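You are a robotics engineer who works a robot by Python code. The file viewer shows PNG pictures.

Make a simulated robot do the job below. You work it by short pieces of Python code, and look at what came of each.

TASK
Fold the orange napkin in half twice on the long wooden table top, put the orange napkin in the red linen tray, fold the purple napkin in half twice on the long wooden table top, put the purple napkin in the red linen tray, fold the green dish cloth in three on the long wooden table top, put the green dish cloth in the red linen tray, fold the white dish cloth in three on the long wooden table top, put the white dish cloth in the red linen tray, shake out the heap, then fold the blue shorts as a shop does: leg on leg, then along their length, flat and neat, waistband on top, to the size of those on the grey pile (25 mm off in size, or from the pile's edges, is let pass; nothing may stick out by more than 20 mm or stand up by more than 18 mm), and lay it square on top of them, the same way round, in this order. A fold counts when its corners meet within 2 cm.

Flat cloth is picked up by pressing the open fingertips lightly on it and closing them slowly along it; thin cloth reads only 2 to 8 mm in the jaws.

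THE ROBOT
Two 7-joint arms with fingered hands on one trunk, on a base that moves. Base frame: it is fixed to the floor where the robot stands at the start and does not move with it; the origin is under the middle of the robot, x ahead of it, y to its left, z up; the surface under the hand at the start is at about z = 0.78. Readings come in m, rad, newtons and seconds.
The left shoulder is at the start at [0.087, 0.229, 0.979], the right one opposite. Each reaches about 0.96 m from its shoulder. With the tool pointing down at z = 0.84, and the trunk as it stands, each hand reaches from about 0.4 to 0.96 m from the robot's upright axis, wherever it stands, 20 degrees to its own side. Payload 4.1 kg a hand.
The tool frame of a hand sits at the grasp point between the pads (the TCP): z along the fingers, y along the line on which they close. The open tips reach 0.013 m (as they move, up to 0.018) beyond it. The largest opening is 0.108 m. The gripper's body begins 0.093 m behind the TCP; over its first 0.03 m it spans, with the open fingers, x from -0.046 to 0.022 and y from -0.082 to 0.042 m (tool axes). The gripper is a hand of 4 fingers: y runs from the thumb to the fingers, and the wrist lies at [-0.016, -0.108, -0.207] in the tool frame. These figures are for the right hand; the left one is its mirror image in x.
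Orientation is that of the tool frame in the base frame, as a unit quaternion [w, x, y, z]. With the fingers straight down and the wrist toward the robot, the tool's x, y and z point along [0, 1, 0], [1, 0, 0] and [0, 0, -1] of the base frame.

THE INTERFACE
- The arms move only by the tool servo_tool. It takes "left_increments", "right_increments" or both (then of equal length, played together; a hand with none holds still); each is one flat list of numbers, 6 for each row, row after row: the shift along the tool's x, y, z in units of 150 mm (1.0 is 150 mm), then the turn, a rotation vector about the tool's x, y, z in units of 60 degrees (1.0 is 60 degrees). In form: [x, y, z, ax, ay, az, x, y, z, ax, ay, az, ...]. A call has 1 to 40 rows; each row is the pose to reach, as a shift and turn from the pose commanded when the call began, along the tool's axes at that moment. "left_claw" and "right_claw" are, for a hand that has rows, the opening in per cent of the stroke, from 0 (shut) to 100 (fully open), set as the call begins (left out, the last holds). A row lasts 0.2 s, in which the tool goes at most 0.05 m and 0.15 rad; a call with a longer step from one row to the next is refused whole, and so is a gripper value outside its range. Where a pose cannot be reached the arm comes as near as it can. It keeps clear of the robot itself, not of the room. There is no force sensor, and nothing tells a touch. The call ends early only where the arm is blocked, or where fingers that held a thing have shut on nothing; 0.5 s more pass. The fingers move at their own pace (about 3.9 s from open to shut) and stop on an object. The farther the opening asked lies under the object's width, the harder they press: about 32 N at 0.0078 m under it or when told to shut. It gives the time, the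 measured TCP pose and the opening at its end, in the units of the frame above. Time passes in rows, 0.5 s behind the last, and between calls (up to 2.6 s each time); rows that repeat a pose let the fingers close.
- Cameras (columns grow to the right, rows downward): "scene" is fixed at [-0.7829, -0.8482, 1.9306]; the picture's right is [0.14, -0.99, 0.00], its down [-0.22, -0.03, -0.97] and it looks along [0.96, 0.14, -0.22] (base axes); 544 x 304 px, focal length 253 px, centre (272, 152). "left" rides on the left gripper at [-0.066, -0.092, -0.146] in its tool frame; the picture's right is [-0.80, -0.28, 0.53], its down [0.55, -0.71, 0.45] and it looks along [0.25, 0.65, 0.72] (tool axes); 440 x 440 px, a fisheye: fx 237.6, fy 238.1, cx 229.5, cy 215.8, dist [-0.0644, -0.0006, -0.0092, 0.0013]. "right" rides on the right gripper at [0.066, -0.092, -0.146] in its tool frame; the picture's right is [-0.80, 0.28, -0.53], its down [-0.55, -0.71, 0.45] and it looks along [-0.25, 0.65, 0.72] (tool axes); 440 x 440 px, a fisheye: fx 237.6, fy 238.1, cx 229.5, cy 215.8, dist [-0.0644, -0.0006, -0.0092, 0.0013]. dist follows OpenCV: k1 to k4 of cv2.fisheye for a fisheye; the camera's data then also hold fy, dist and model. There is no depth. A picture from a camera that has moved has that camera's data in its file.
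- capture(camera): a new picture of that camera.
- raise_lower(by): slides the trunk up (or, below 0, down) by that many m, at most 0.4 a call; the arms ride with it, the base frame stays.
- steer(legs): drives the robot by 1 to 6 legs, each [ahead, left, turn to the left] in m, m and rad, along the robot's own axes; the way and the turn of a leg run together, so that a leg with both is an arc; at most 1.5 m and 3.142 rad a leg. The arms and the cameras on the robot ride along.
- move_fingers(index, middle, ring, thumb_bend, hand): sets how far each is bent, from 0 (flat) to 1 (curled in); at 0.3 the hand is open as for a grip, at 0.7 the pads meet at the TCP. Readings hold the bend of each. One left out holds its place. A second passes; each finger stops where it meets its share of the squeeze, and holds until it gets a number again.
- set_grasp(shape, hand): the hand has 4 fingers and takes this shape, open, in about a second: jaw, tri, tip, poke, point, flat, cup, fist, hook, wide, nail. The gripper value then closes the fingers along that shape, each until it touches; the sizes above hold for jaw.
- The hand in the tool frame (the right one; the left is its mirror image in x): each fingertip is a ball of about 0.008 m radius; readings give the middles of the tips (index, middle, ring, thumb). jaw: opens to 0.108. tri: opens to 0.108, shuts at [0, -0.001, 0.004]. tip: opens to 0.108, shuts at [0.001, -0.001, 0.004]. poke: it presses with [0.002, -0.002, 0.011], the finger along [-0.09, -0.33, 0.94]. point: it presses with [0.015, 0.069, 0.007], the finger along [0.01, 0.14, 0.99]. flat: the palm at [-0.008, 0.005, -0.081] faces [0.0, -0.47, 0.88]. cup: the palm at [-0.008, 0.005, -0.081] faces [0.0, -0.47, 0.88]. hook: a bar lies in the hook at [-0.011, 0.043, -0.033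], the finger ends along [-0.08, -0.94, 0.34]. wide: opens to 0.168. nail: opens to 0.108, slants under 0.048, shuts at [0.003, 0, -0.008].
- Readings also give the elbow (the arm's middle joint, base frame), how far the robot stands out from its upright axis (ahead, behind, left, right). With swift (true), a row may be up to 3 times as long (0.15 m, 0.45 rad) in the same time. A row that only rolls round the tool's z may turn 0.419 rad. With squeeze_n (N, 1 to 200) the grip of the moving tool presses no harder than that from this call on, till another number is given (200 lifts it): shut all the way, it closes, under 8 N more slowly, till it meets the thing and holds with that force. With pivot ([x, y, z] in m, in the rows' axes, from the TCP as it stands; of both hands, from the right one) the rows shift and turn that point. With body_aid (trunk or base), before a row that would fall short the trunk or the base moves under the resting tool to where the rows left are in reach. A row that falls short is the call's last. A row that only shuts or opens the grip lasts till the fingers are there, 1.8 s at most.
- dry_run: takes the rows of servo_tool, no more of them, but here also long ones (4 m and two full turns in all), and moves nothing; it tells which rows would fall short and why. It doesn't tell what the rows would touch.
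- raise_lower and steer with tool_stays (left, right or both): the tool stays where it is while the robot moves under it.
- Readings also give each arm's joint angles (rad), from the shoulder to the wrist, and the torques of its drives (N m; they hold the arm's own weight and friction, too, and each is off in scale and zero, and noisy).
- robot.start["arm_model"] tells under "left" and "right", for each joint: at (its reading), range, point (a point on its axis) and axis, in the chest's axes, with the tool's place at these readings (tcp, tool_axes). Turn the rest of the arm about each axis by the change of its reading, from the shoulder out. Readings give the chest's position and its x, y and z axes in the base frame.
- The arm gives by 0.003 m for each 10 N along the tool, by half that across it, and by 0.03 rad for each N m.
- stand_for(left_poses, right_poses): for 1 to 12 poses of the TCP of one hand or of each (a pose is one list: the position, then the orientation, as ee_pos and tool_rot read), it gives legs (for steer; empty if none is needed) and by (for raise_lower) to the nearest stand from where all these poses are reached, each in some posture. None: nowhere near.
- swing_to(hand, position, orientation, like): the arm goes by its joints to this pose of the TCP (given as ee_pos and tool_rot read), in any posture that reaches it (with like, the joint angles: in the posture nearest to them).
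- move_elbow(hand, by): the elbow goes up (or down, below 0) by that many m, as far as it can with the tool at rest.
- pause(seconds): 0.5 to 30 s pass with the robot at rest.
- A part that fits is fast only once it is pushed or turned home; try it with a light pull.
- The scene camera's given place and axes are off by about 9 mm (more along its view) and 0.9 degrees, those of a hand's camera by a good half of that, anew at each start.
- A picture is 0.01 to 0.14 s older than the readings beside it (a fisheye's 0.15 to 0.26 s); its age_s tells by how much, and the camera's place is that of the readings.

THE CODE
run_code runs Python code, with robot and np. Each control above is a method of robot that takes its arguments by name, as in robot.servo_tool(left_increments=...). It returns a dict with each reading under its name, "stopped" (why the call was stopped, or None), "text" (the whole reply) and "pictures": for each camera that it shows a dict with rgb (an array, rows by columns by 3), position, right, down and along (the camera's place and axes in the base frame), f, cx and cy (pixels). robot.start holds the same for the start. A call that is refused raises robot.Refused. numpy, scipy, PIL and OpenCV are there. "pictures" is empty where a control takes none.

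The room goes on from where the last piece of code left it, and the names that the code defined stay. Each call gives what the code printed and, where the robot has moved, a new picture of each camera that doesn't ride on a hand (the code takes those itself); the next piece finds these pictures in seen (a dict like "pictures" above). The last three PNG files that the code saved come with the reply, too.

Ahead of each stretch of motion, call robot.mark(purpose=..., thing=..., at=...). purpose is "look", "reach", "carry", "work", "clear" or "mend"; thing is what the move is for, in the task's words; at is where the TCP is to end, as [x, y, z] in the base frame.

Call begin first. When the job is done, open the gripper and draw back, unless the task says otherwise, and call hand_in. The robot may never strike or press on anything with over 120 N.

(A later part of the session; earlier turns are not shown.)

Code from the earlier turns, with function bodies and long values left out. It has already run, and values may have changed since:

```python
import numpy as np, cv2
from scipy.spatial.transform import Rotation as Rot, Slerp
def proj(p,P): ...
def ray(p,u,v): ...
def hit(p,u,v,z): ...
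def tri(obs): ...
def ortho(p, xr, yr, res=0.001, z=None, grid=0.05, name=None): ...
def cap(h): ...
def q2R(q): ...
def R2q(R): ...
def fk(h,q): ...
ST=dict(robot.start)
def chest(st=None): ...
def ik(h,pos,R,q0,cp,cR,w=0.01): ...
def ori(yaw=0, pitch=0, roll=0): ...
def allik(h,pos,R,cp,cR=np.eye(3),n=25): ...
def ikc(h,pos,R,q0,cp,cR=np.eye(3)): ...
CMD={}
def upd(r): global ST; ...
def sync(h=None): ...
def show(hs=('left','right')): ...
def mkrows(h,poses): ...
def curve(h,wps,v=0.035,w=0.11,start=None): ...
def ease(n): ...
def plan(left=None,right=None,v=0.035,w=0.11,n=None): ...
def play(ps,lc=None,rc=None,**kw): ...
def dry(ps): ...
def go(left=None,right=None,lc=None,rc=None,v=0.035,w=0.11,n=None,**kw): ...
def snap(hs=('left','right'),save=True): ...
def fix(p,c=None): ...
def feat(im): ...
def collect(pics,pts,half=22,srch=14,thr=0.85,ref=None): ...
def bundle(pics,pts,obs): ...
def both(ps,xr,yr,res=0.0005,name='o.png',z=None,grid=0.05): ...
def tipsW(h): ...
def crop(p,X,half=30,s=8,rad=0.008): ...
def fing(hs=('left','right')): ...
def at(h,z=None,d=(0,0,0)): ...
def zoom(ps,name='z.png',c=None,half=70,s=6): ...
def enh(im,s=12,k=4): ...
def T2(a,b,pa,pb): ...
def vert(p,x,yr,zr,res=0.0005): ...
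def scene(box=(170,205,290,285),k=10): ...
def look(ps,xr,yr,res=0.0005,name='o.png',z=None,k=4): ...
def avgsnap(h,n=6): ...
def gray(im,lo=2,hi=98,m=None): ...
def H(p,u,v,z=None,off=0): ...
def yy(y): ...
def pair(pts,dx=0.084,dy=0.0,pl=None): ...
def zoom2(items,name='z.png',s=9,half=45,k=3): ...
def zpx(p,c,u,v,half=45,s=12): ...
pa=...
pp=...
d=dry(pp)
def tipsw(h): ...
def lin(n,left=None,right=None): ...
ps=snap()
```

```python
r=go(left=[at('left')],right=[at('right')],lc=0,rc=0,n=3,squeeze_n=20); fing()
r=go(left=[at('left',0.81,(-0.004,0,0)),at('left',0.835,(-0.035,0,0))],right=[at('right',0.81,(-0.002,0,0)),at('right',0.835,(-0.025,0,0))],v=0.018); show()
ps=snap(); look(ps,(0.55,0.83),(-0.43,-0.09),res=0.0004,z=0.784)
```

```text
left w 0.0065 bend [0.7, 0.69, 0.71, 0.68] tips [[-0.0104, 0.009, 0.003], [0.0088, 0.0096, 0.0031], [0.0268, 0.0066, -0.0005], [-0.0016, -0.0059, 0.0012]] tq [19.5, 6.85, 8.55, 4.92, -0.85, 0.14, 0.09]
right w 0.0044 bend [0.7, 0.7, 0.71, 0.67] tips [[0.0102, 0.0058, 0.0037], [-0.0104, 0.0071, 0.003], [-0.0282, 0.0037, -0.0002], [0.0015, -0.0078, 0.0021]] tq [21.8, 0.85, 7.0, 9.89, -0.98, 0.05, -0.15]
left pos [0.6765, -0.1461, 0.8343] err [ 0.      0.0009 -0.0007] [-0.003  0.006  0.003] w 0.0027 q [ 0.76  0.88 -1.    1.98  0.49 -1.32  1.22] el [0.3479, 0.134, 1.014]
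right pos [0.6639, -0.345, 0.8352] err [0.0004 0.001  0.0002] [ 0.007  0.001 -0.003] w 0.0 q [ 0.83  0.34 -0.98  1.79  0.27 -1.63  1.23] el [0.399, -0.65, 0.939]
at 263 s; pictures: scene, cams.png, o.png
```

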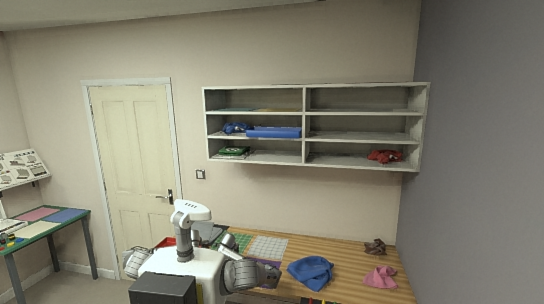

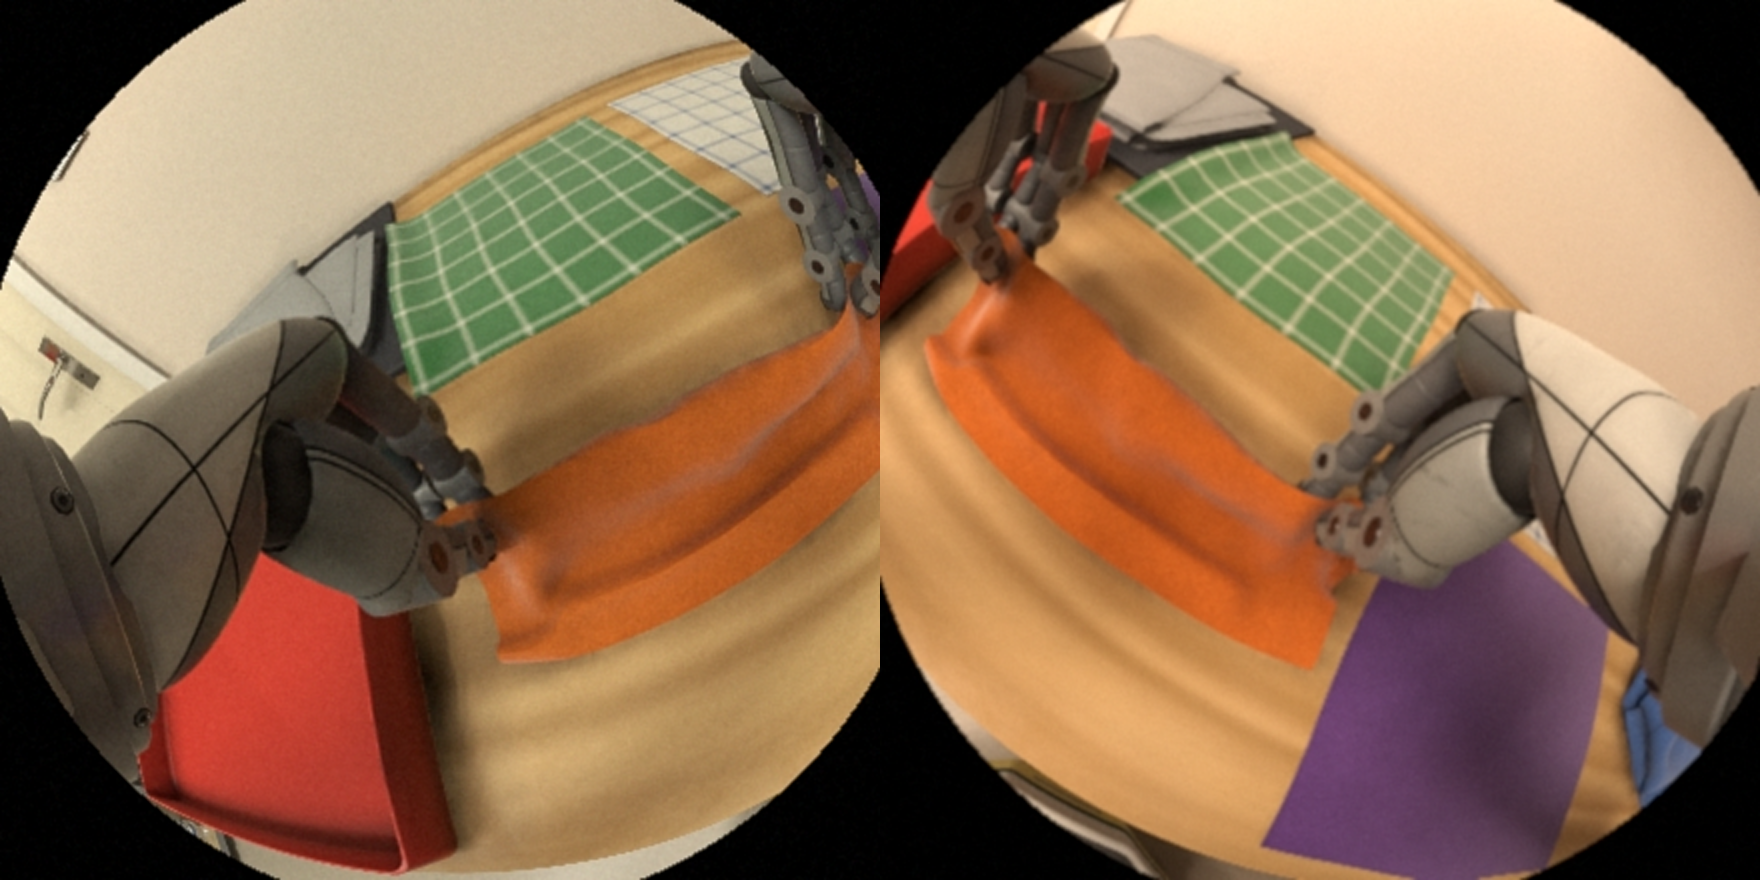

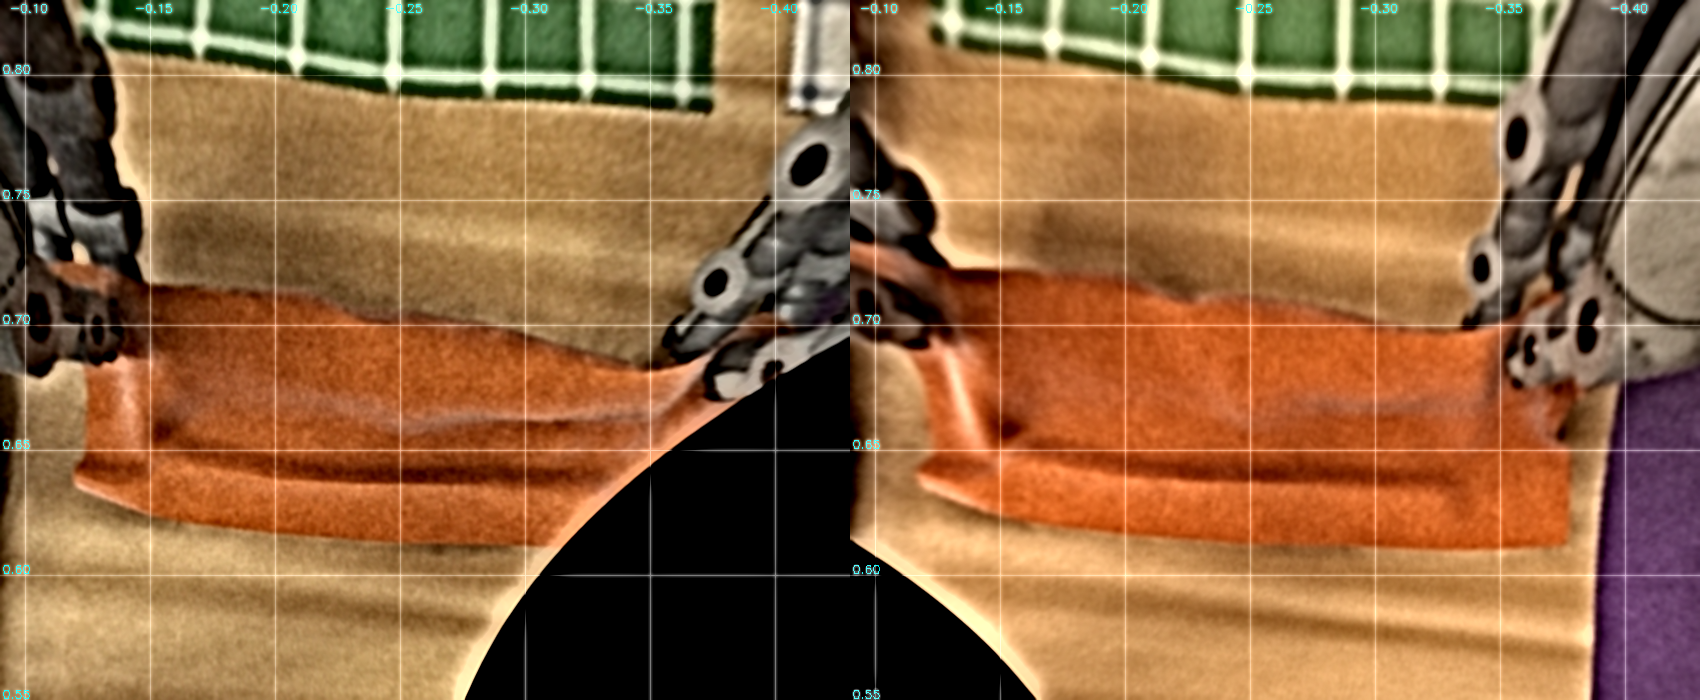

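```python
pa=avgsnap('left'); pb=avgsnap('right')
zoom2([(pb,(0.665,-0.36,0.805)),(pa,(0.675,-0.135,0.81))],half=50,s=8,k=4)
```

```text
at 267 s; pictures: z.png
```

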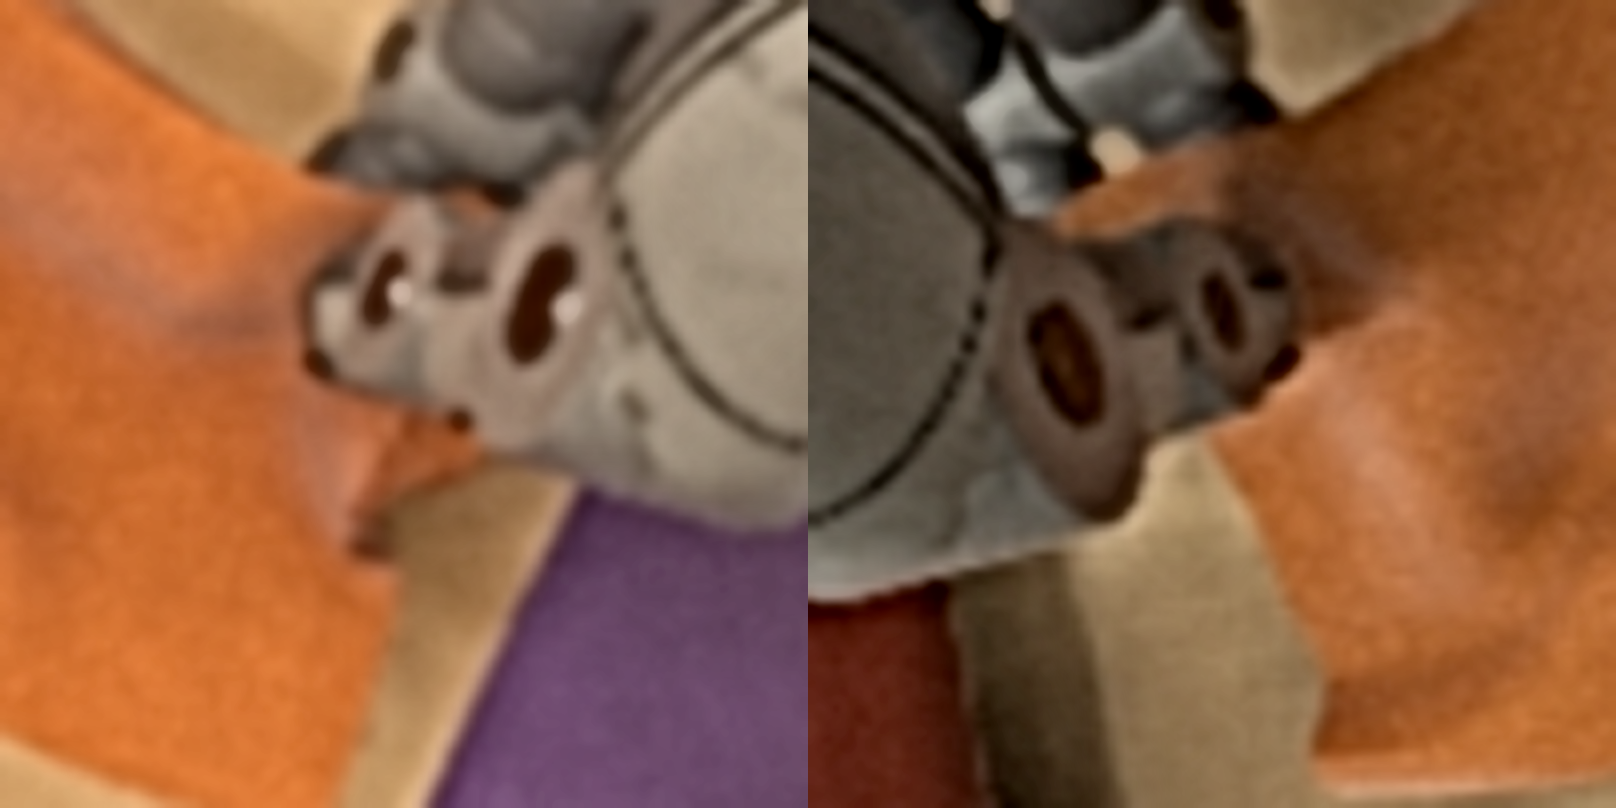

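```python
r=go(left=[([0.725,-0.145,0.818],ori(0,0.8)),([0.745,-0.145,0.805],ori(0,0.8)),([0.738,-0.145,0.7905],ori(0,0.8))],
     right=[([0.705,-0.349,0.818],ori(0,0.8)),([0.722,-0.349,0.805],ori(0,0.8)),([0.715,-0.349,0.7905],ori(0,0.8))],v=0.016); show()
r=play(lin(7,left=at('left',d=(-0.020,0,0)),right=at('right',d=(-0.020,0,0))),lc=36,rc=36); show(); fing()
for h in ('left','right'): print(np.round(tipsw(h),4))
ps=snap(); look(ps,(0.55,0.83),(-0.43,-0.09),res=0.0004,z=0.784)
```

```text
left pos [0.7381, -0.1448, 0.7929] err [0.0001 0.0002 0.0024] [-0.004 -0.002  0.003] w 0.0024 q [ 0.81  0.78 -1.03  1.7   0.5  -1.16  1.13] el [0.371, 0.101, 1.002]
right pos [0.7158, -0.3473, 0.7949] err [0.0008 0.0017 0.0044] [ 0.009 -0.003 -0.003] w 0.0 q [ 0.86  0.31 -1.    1.56  0.27 -1.43  1.19] el [0.406, -0.638, 0.943]
left pos [0.7182, -0.145, 0.7936] err [0.0002 0.     0.0031] [-0.004  0.004  0.001] w 0.0401 q [ 0.78  0.8  -1.02  1.77  0.48 -1.19  1.15] el [0.361, 0.11, 0.999]
right pos [0.6946, -0.3474, 0.7918] err [-0.0004  0.0016  0.0013] [ 0.007 -0.002 -0.003] w 0.0262 q [ 0.83  0.33 -1.02  1.62  0.26 -1.47  1.22] el [0.398, -0.645, 0.936]
left w 0.0401 bend [0.55, 0.56, 0.56, 0.55] tips [[-0.0077, 0.0269, 0.0042], [0.0102, 0.0271, 0.0042], [0.0284, 0.0281, 0.0004], [0.0025, -0.0287, 0.0027]] tq [17.63, 8.51, 6.56, 4.27, -0.41, 0.09, 0.07]
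right w 0.0262 bend [0.61, 0.62, 0.61, 0.63] tips [[0.0081, 0.0211, 0.0026], [-0.0109, 0.0192, 0.0026], [-0.0278, 0.0198, 0.0], [0.0007, -0.0101, 0.0012]] tq [22.49, 0.14, 7.08, 10.01, -1.44, -0.05, -0.04]
[[ 0.7452 -0.1527  0.7897]
 [ 0.7453 -0.1348  0.7896]
 [ 0.7463 -0.1166  0.7934]
 [ 0.6895 -0.1426  0.7906]]
[[ 0.7158 -0.3393  0.7896]
 [ 0.7138 -0.3583  0.7894]
 [ 0.7143 -0.3753  0.7919]
 [ 0.6845 -0.3467  0.7904]]
at 274 s; pictures: scene, cams.png, o.png
```

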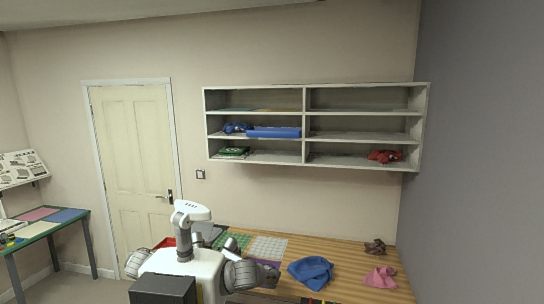

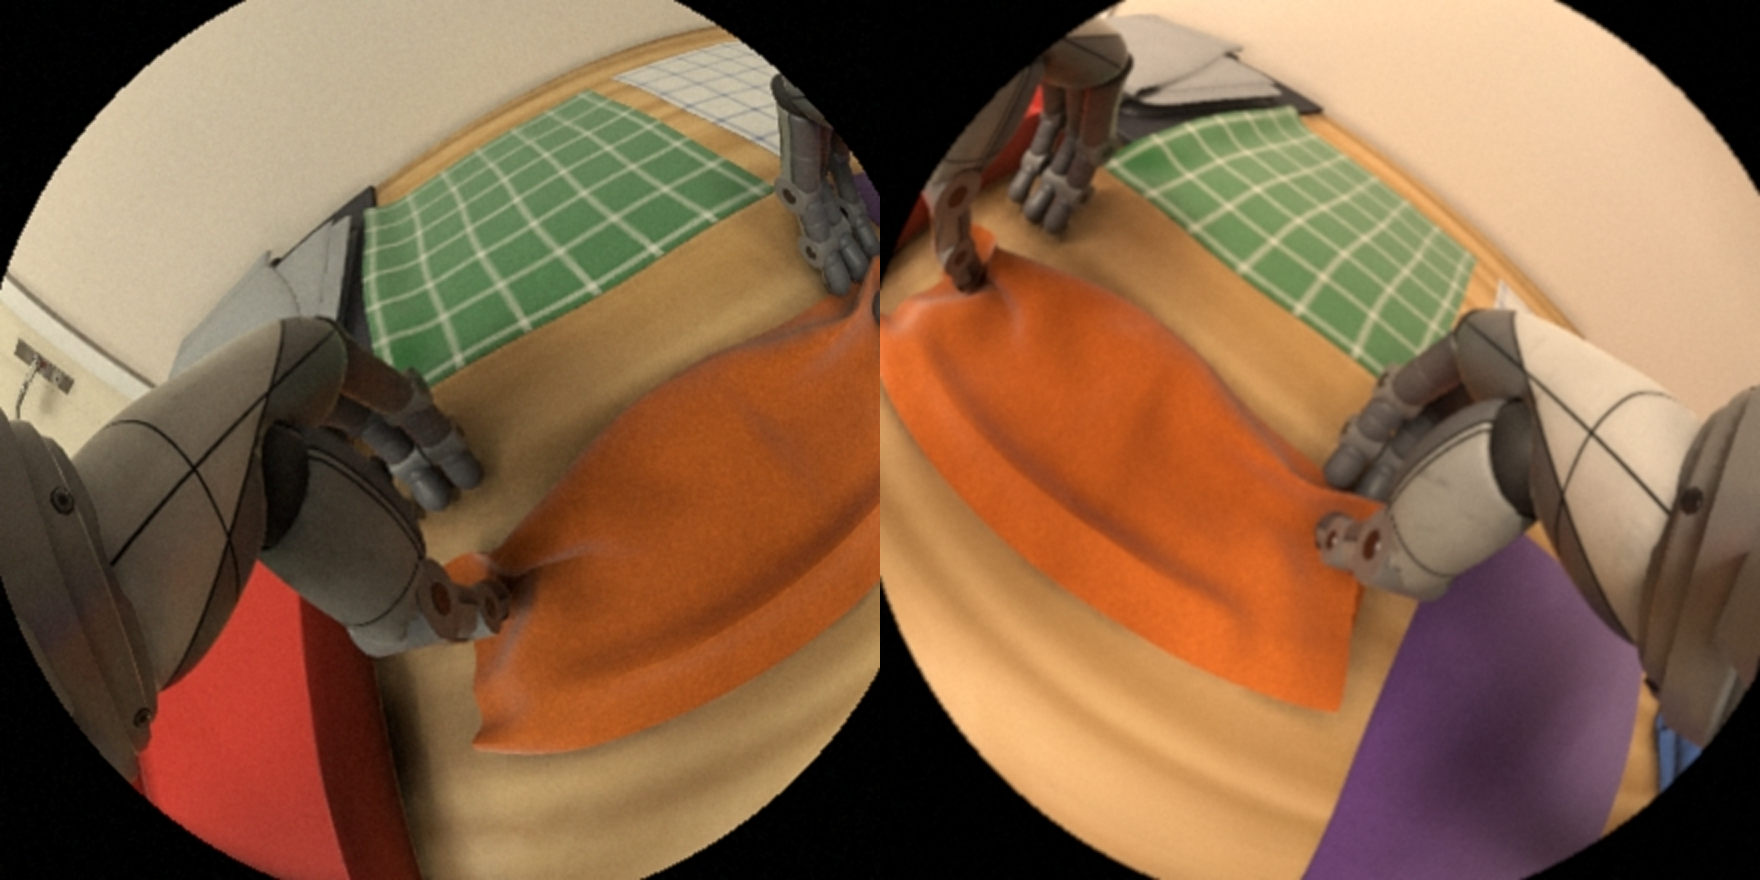

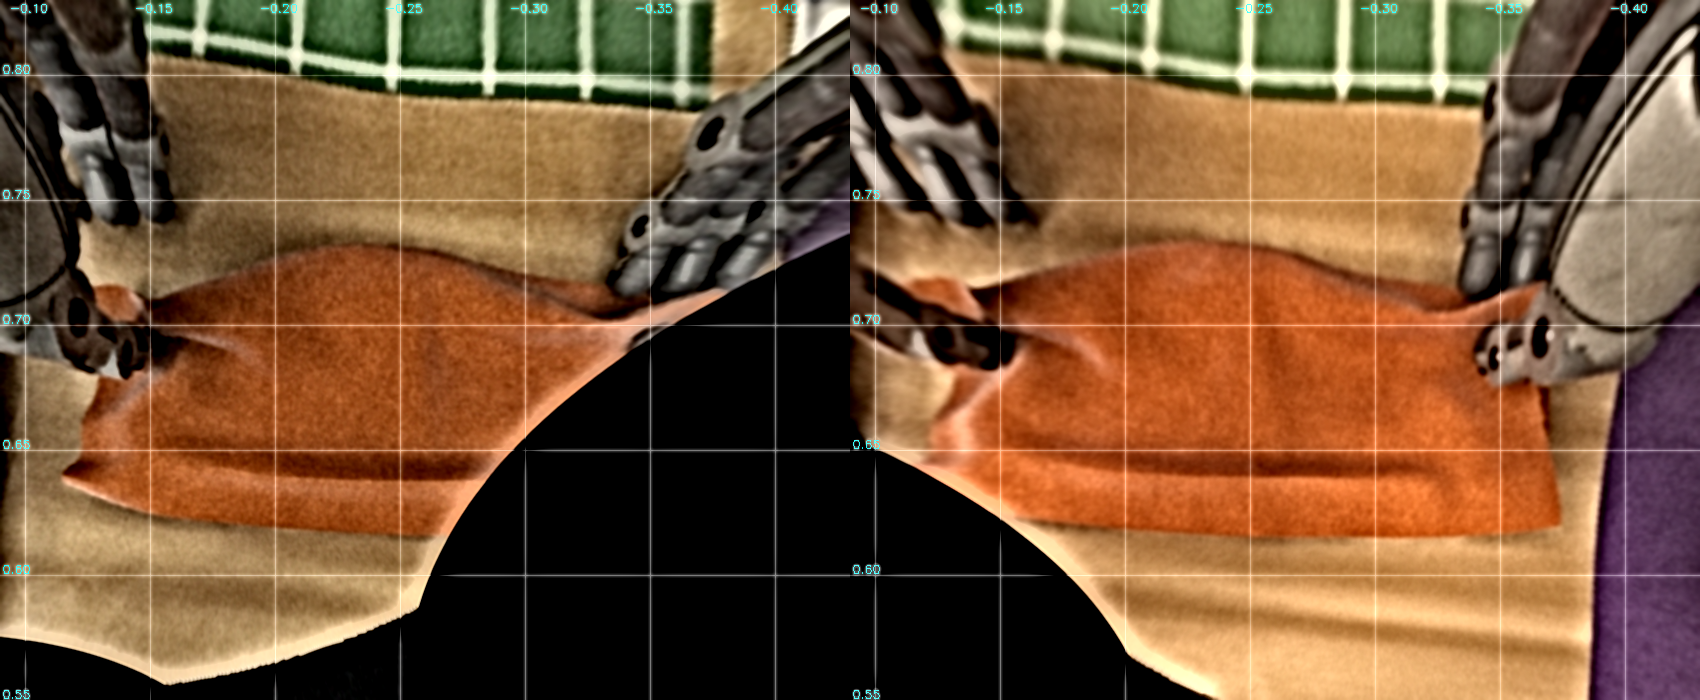

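```python
r=robot.capture(camera='left'); print({k:r[k] for k in r if 'bend' in k or 'width' in k or 'fingertips' in k})
pa=avgsnap('left'); pb=avgsnap('right')
zoom2([(pa,(0.70,-0.14,0.79)),(pb,(0.70,-0.14,0.79)),(pb,(0.70,-0.345,0.79))],half=36,s=8,k=4)
```

```text
{}
at 274 s; pictures: z.png
```

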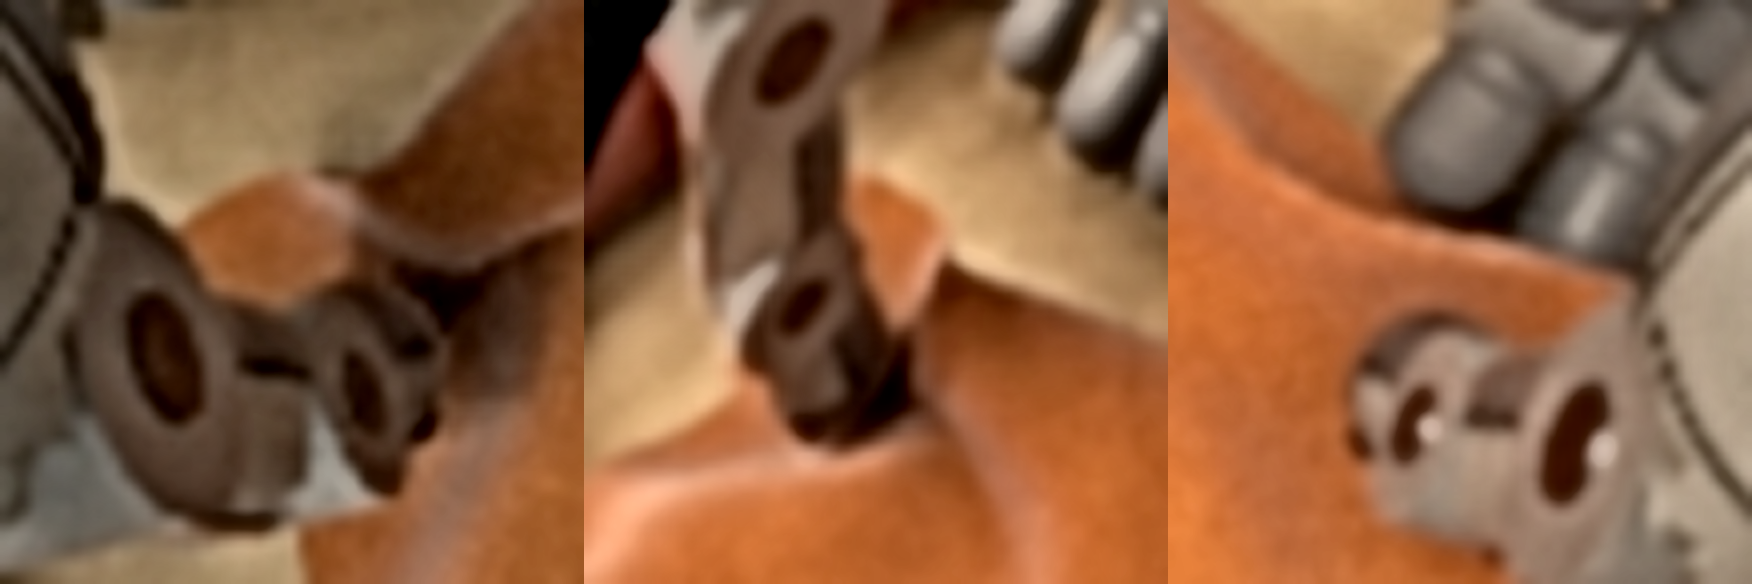

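```python
r=play(lin(8,right=(at('right',0.791,(-0.021,0,0)),ori(0,0))),rc=68,squeeze_n=200); show(); fing(['right'])
for h in ('right',): print(np.round(tipsw(h),4))
ps=snap(); look(ps,(0.55,0.83),(-0.43,-0.09),res=0.0004,z=0.784)
```

```text
left pos [0.7179, -0.145, 0.7936] err [-0.0001  0.      0.0031] [-0.004  0.007  0.001] w 0.0391 q [ 0.78  0.8  -1.02  1.77  0.49 -1.2   1.15] el [0.361, 0.109, 0.999]
right pos [0.6738, -0.348, 0.7931] err [-0.0002  0.001   0.0021] [ 0.004  0.001 -0.001] w 0.0714 q [ 0.8   0.33 -1.02  1.69  0.25 -1.52  1.23] el [0.392, -0.65, 0.93]
right w 0.0714 bend [0.43, 0.43, 0.43, 0.44] tips [[0.0076, 0.044, 0.0041], [-0.01, 0.0445, 0.0042], [-0.0277, 0.0454, 0.0005], [-0.0035, -0.0421, 0.0034]] tq [21.75, -0.41, 6.6, 10.92, -1.57, 0.19, -0.07]
[[ 0.7178 -0.3404  0.789 ]
 [ 0.7183 -0.358   0.7888]
 [ 0.7192 -0.3758  0.7924]
 [ 0.6317 -0.3514  0.7897]]
at 276 s; pictures: scene, cams.png, o.png
```

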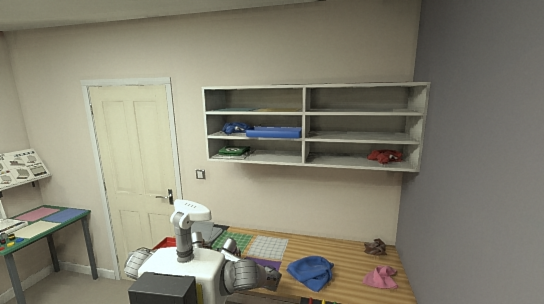

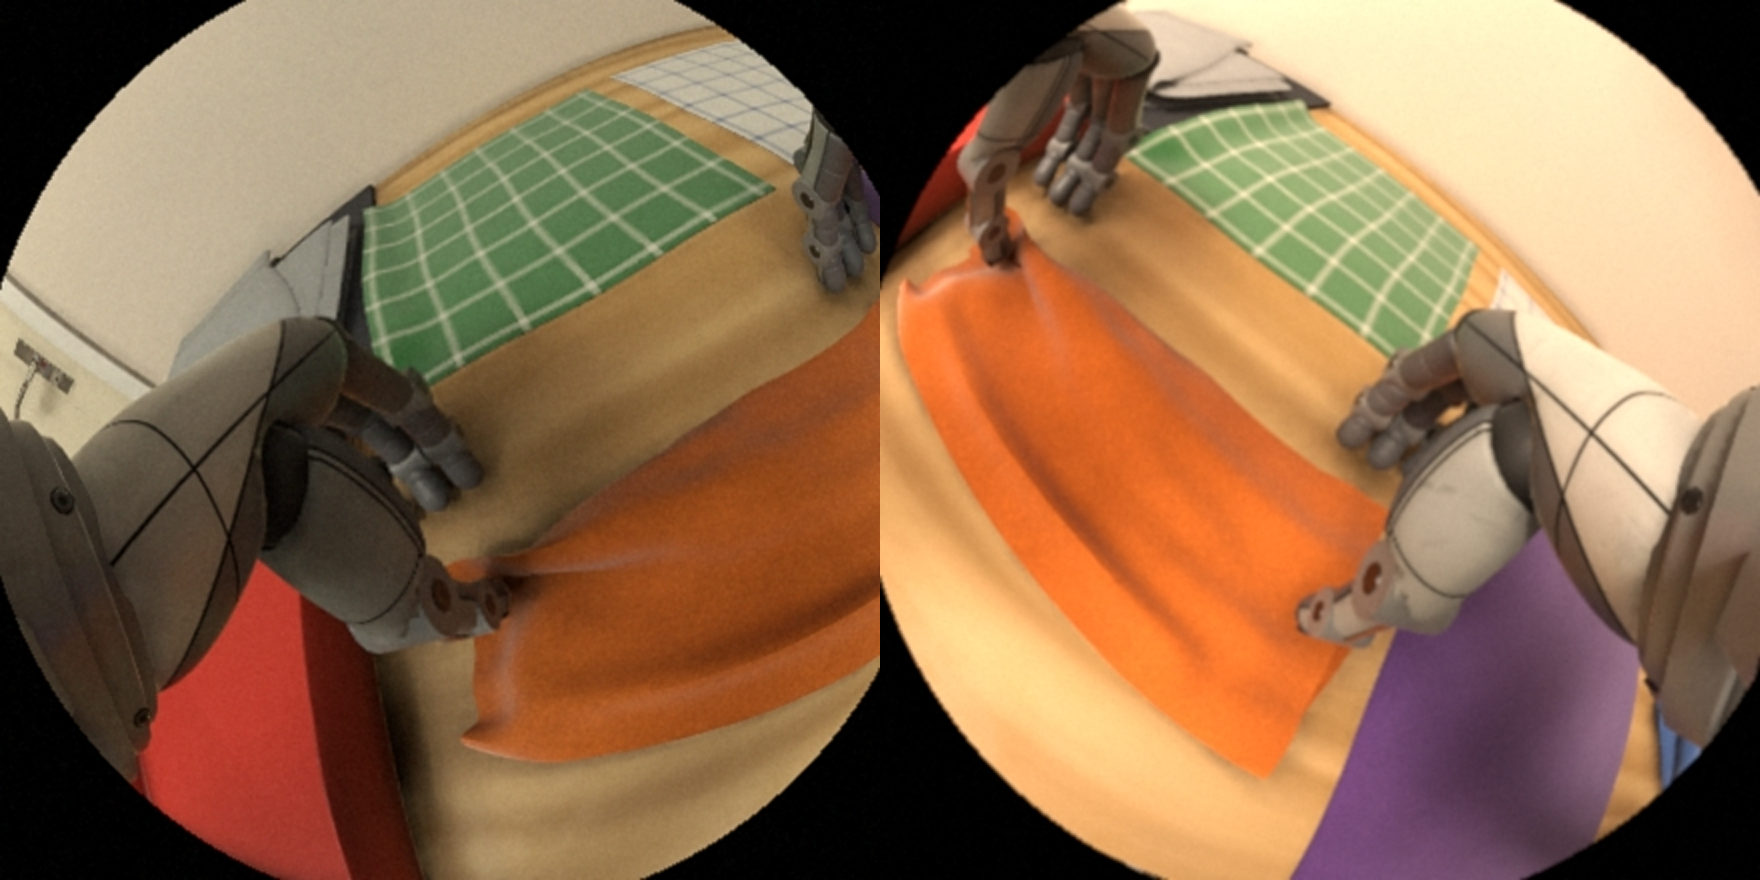

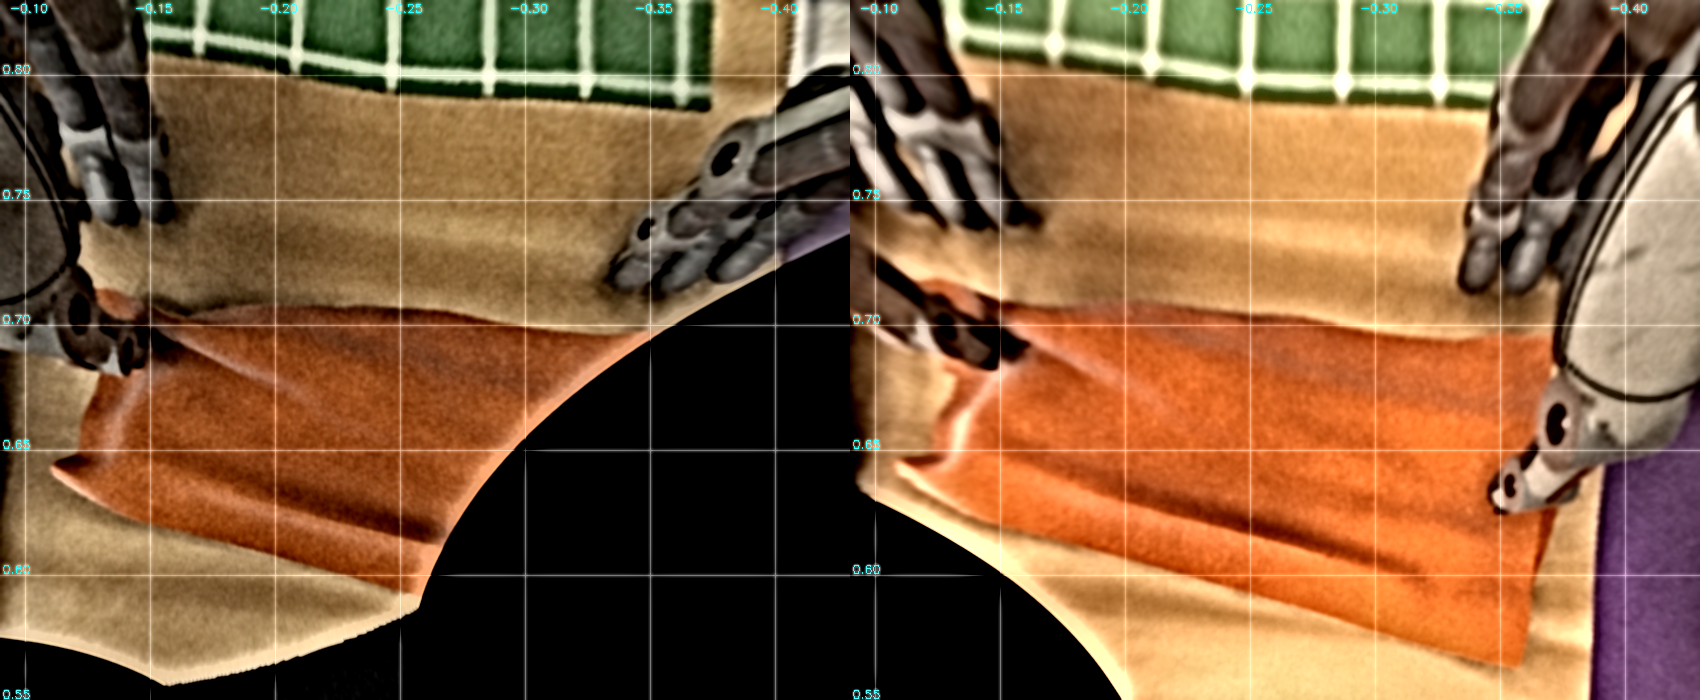

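```python
robot.mark(purpose='mend',thing='orange napkin',at=[0.725,-0.38,0.845])
pp=plan(left=[at('left',0.82),([0.735,-0.15,0.86],ori(-40,3)),([0.77,-0.17,0.875],ori(-92,8))],
        right=[at('right',0.82),([0.69,-0.39,0.855],ori(45,15)),([0.735,-0.39,0.845],ori(88,36))],w=0.12)
d=dry(pp)
if d['text'].startswith('every'):
    r=play(pp,lc=20,rc=30); show()
    ps=snap(); pa=avgsnap('left'); pb=avgsnap('right'); look([pa,pb],(0.52,0.80),(-0.43,-0.09),res=0.0004,z=0.784)
    zoom2([(pa,(0.70,-0.135,0.79)),(pb,(0.67,-0.37,0.785))],half=50,s=8)
```

```text
every row is in reach
left fingertips at the last pose, as now bent (base frame): [[0.761, -0.197, 0.874], [0.779, -0.197, 0.874], [0.797, -0.198, 0.878], [0.773, -0.143, 0.868]]
right fingertips at the last pose, as now bent (base frame): [[0.728, -0.351, 0.868], [0.746, -0.352, 0.868], [0.764, -0.354, 0.872], [0.738, -0.422, 0.818]]
left pos [0.7708, -0.1701, 0.8748] err [ 0.0008 -0.0001 -0.0002] [-0.004  0.006  0.002] w 0.0214 q [ 1.16  0.68 -0.86  0.98  1.95 -1.35 -1.23] el [0.452, 0.036, 1.098]
right pos [0.7348, -0.3898, 0.845] err [-0.0002  0.0002  0.    ] [ 0.004  0.001 -0.007] w 0.0309 q [ 0.94  0.56 -0.72  1.12  2.19 -1.05 -1.33] el [0.424, -0.725, 1.01]
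at 280 s; pictures: scene, cams.png, o.png, z.png
```

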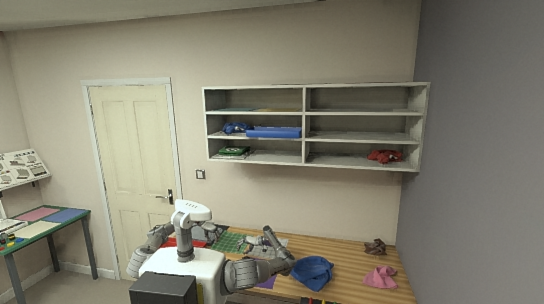

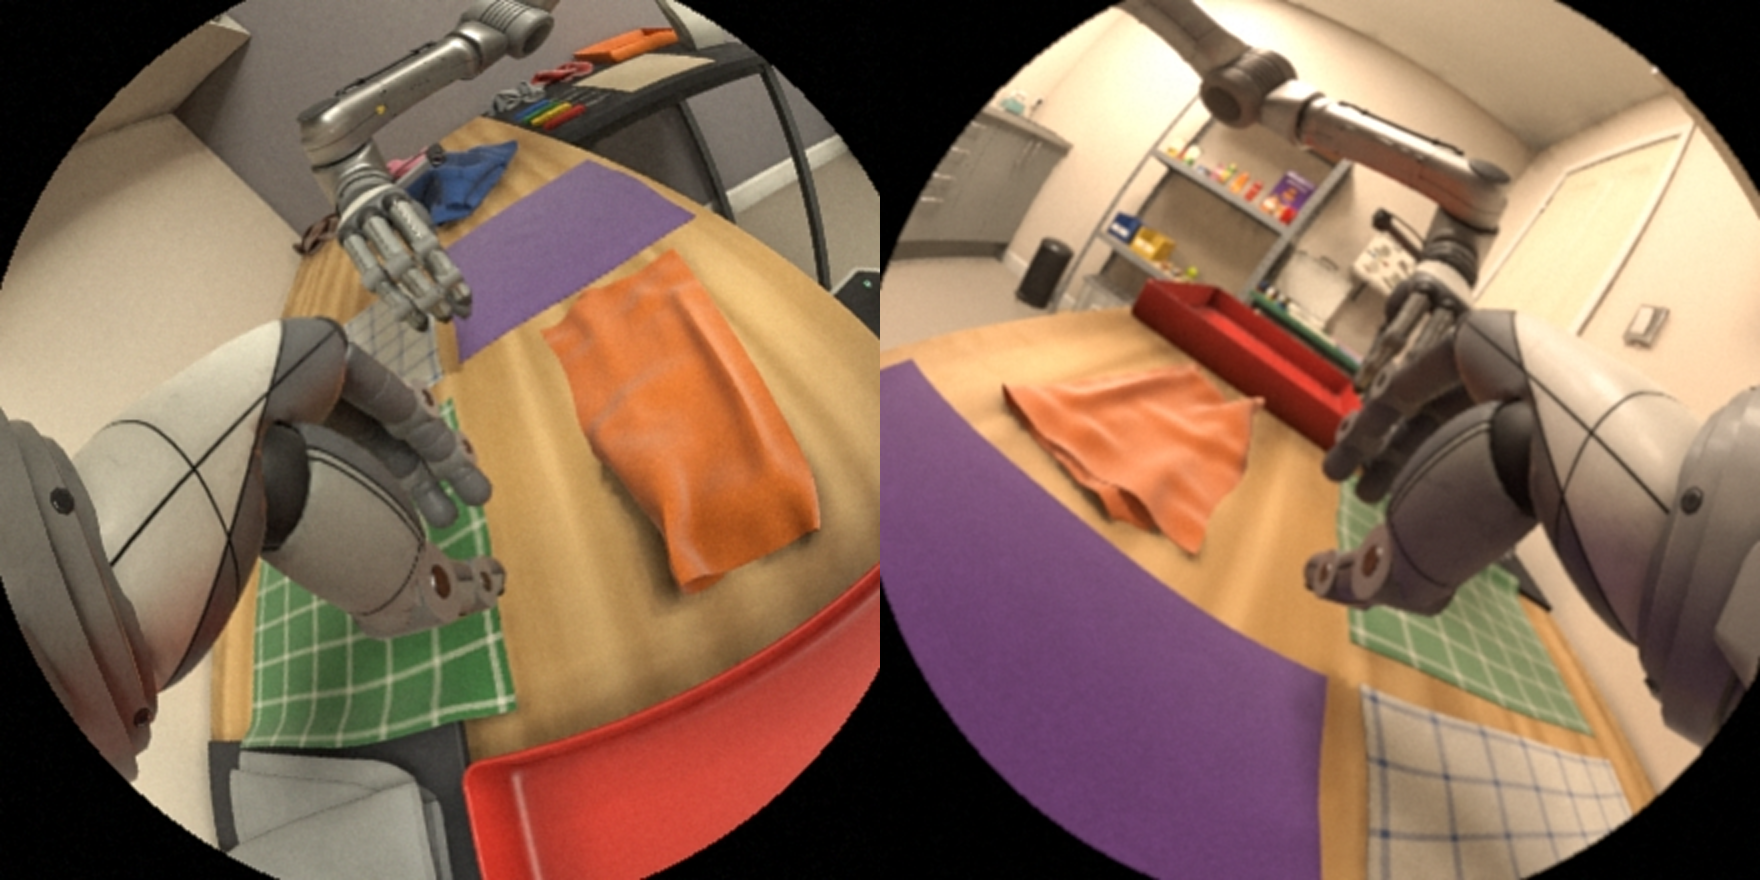

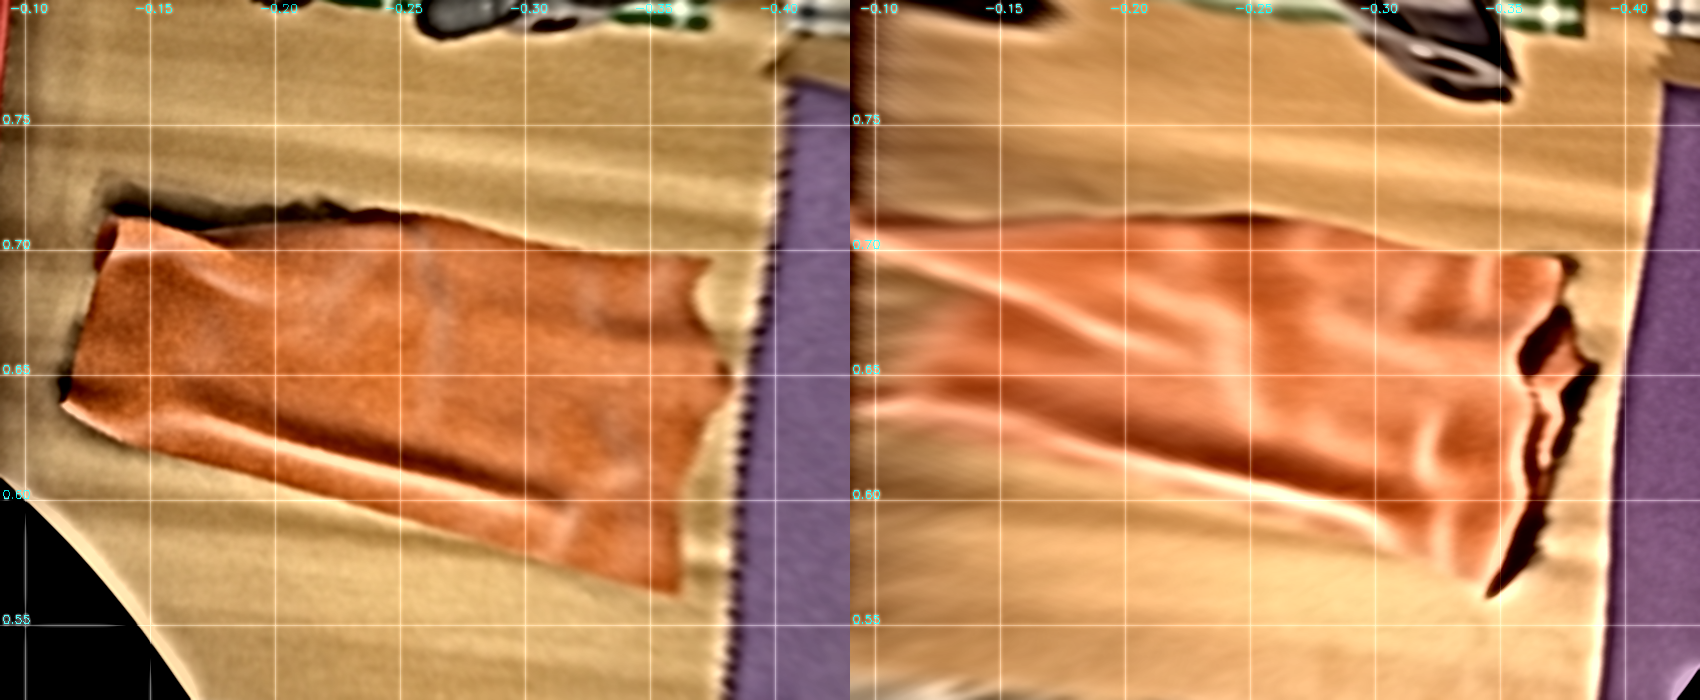

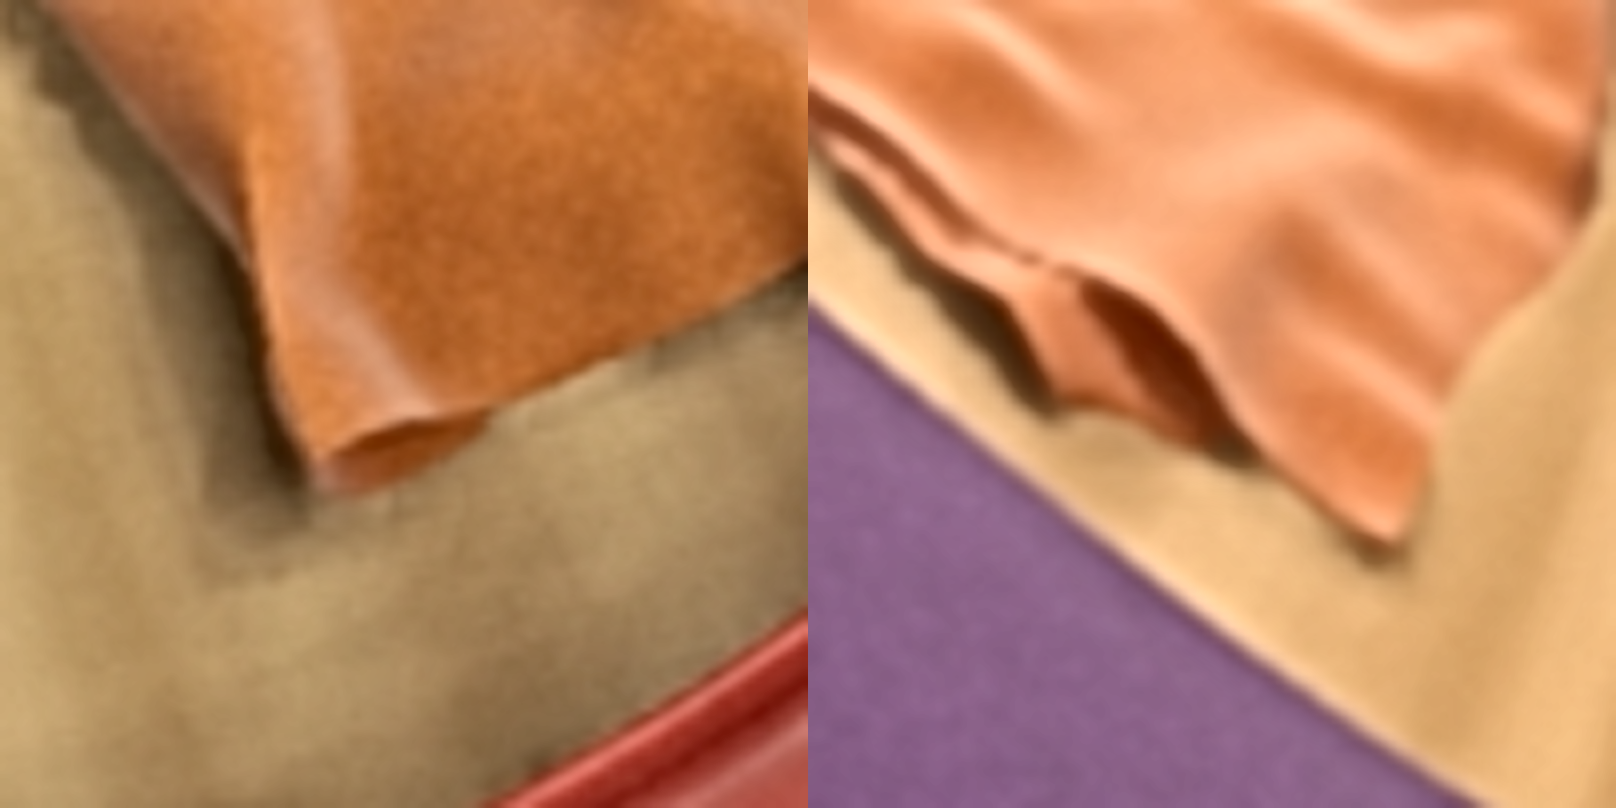

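```python
T2(ps[0],ps[1],(687,586),(1262,399))
T2(ps[0],ps[1],(541,331),(1197,553))
T2(ps[0],ps[1],(575,296),(1113,521))
T2(ps[0],ps[1],(673,250),(1004,386))
T2(ps[0],ps[1],(819,522),(1196,367))
H(ps[1],1153,531,z=0.782,off=880)
H(ps[0],724,575,z=0.782)
zoom2([(pa,(0.69,-0.15,0.795)),(pb,(0.70,-0.15,0.795))],half=45,s=9,k=4)
```

```text
[ 0.71  -0.129  0.801] 0.0001
[ 0.696 -0.373  0.784] 0.0006
[ 0.655 -0.385  0.783] 0.0007
[ 0.566 -0.353  0.788] 0.0003
[ 0.64  -0.116  0.789] 0.0018
[ 0.674  -0.3732  0.782 ]
[ 0.6918 -0.1288  0.782 ]
at 280 s; pictures: z.png
```

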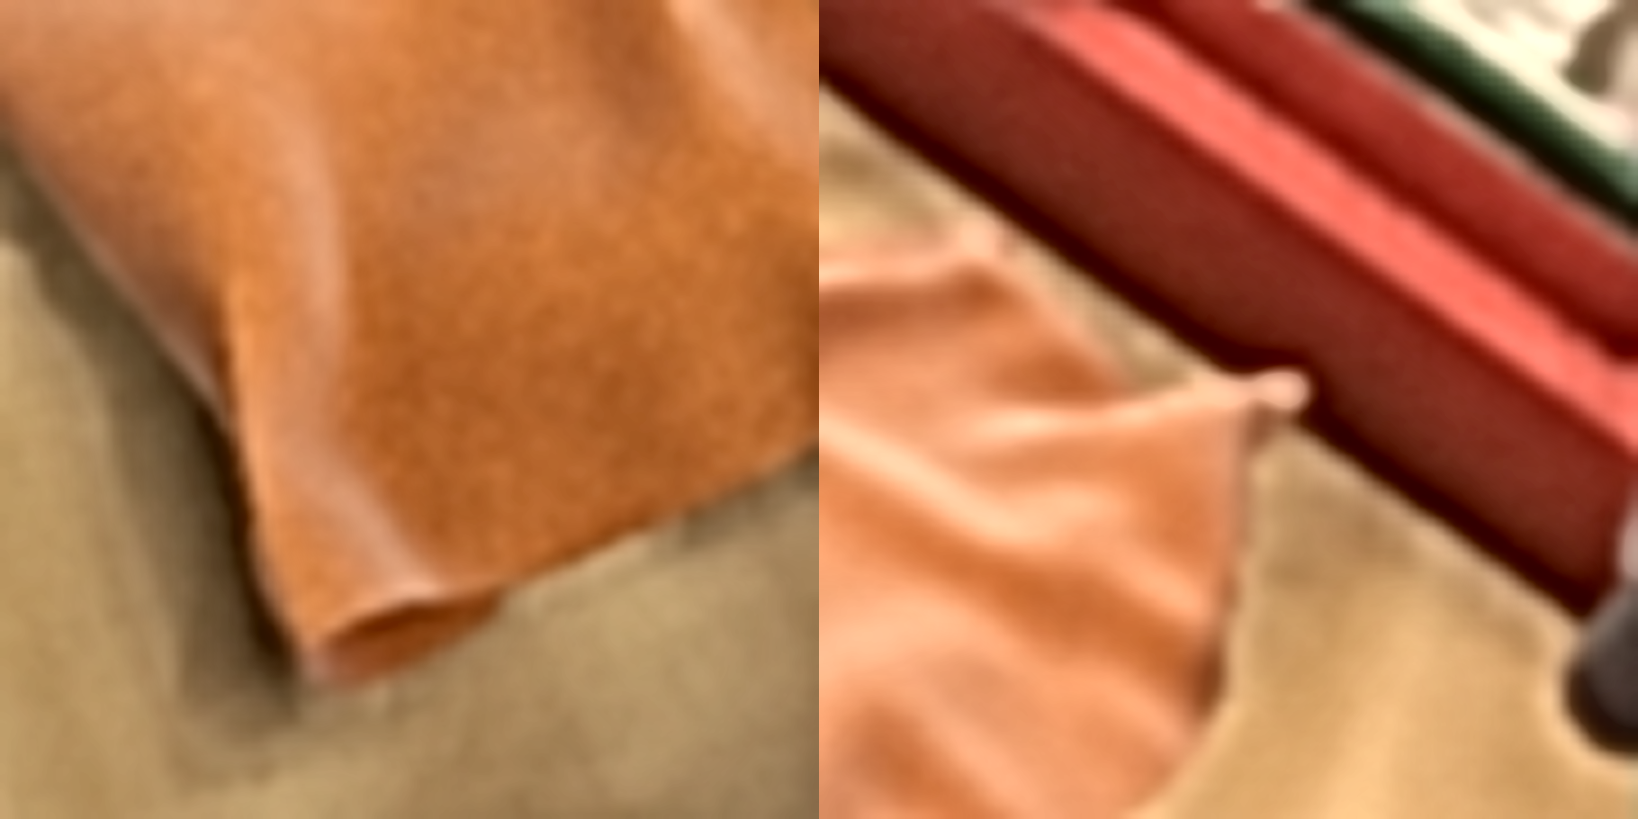

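```python
robot.mark(purpose='mend',thing='orange napkin',at=[0.668,-0.142,0.804])
e=np.array([0.990,-0.139,0]); F0=np.array([0.70,-0.146,0]); Rl=ori(-8,0.8)
def LF(x,z): return (F0+(x-0.70-0.019)*e+[0,0,z],Rl)
pp=plan(left=[([0.735,-0.155,0.86],ori(-45,3)),LF(0.732,0.83),LF(0.732,0.799)],
        right=[([0.705,-0.375,0.85],ori(45,12)),([0.686,-0.357,0.82],ori(3,-12)),([0.6855,-0.355,0.7925],ori(0,-14))],w=0.12)
d=dry(pp)
if d['text'].startswith('every'):
    r=play(pp,lc=22,rc=0); show()
    for h in ('left','right'): print(np.round(tipsw(h),4))
    ps=snap(); look(ps,(0.52,0.80),(-0.43,-0.09),res=0.0004,z=0.784)
```

```text
every row is in reach
left fingertips at the last pose, as now bent (base frame): [[0.729, -0.158, 0.795], [0.732, -0.14, 0.795], [0.735, -0.123, 0.799], [0.694, -0.144, 0.796]]
right fingertips at the last pose, as now bent (base frame): [[0.708, -0.345, 0.783], [0.707, -0.364, 0.783], [0.709, -0.382, 0.787], [0.661, -0.356, 0.796]]
left pos [0.7127, -0.1472, 0.798] err [-0.0002  0.0006 -0.001 ] [-0.001  0.006 -0.002] w 0.0235 q [ 0.82  0.87 -1.09  1.8   0.56 -1.08  1.07] el [0.362, 0.126, 1.023]
right pos [0.6859, -0.3529, 0.7942] err [0.0004 0.0021 0.0017] [ 0.004  0.001 -0.005] w 0.0 q [ 1.04  0.43 -1.16  1.58  0.72 -1.46  1.3 ] el [0.445, -0.66, 1.011]
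[[ 0.73   -0.1586  0.7943]
 [ 0.7329 -0.1398  0.7943]
 [ 0.7366 -0.1223  0.7981]
 [ 0.6933 -0.1432  0.7951]]
[[ 0.6909 -0.346   0.7884]
 [ 0.6858 -0.3649  0.792 ]
 [ 0.6864 -0.3814  0.7941]
 [ 0.6825 -0.3508  0.7945]]
at 284 s; pictures: scene, cams.png, o.png
```

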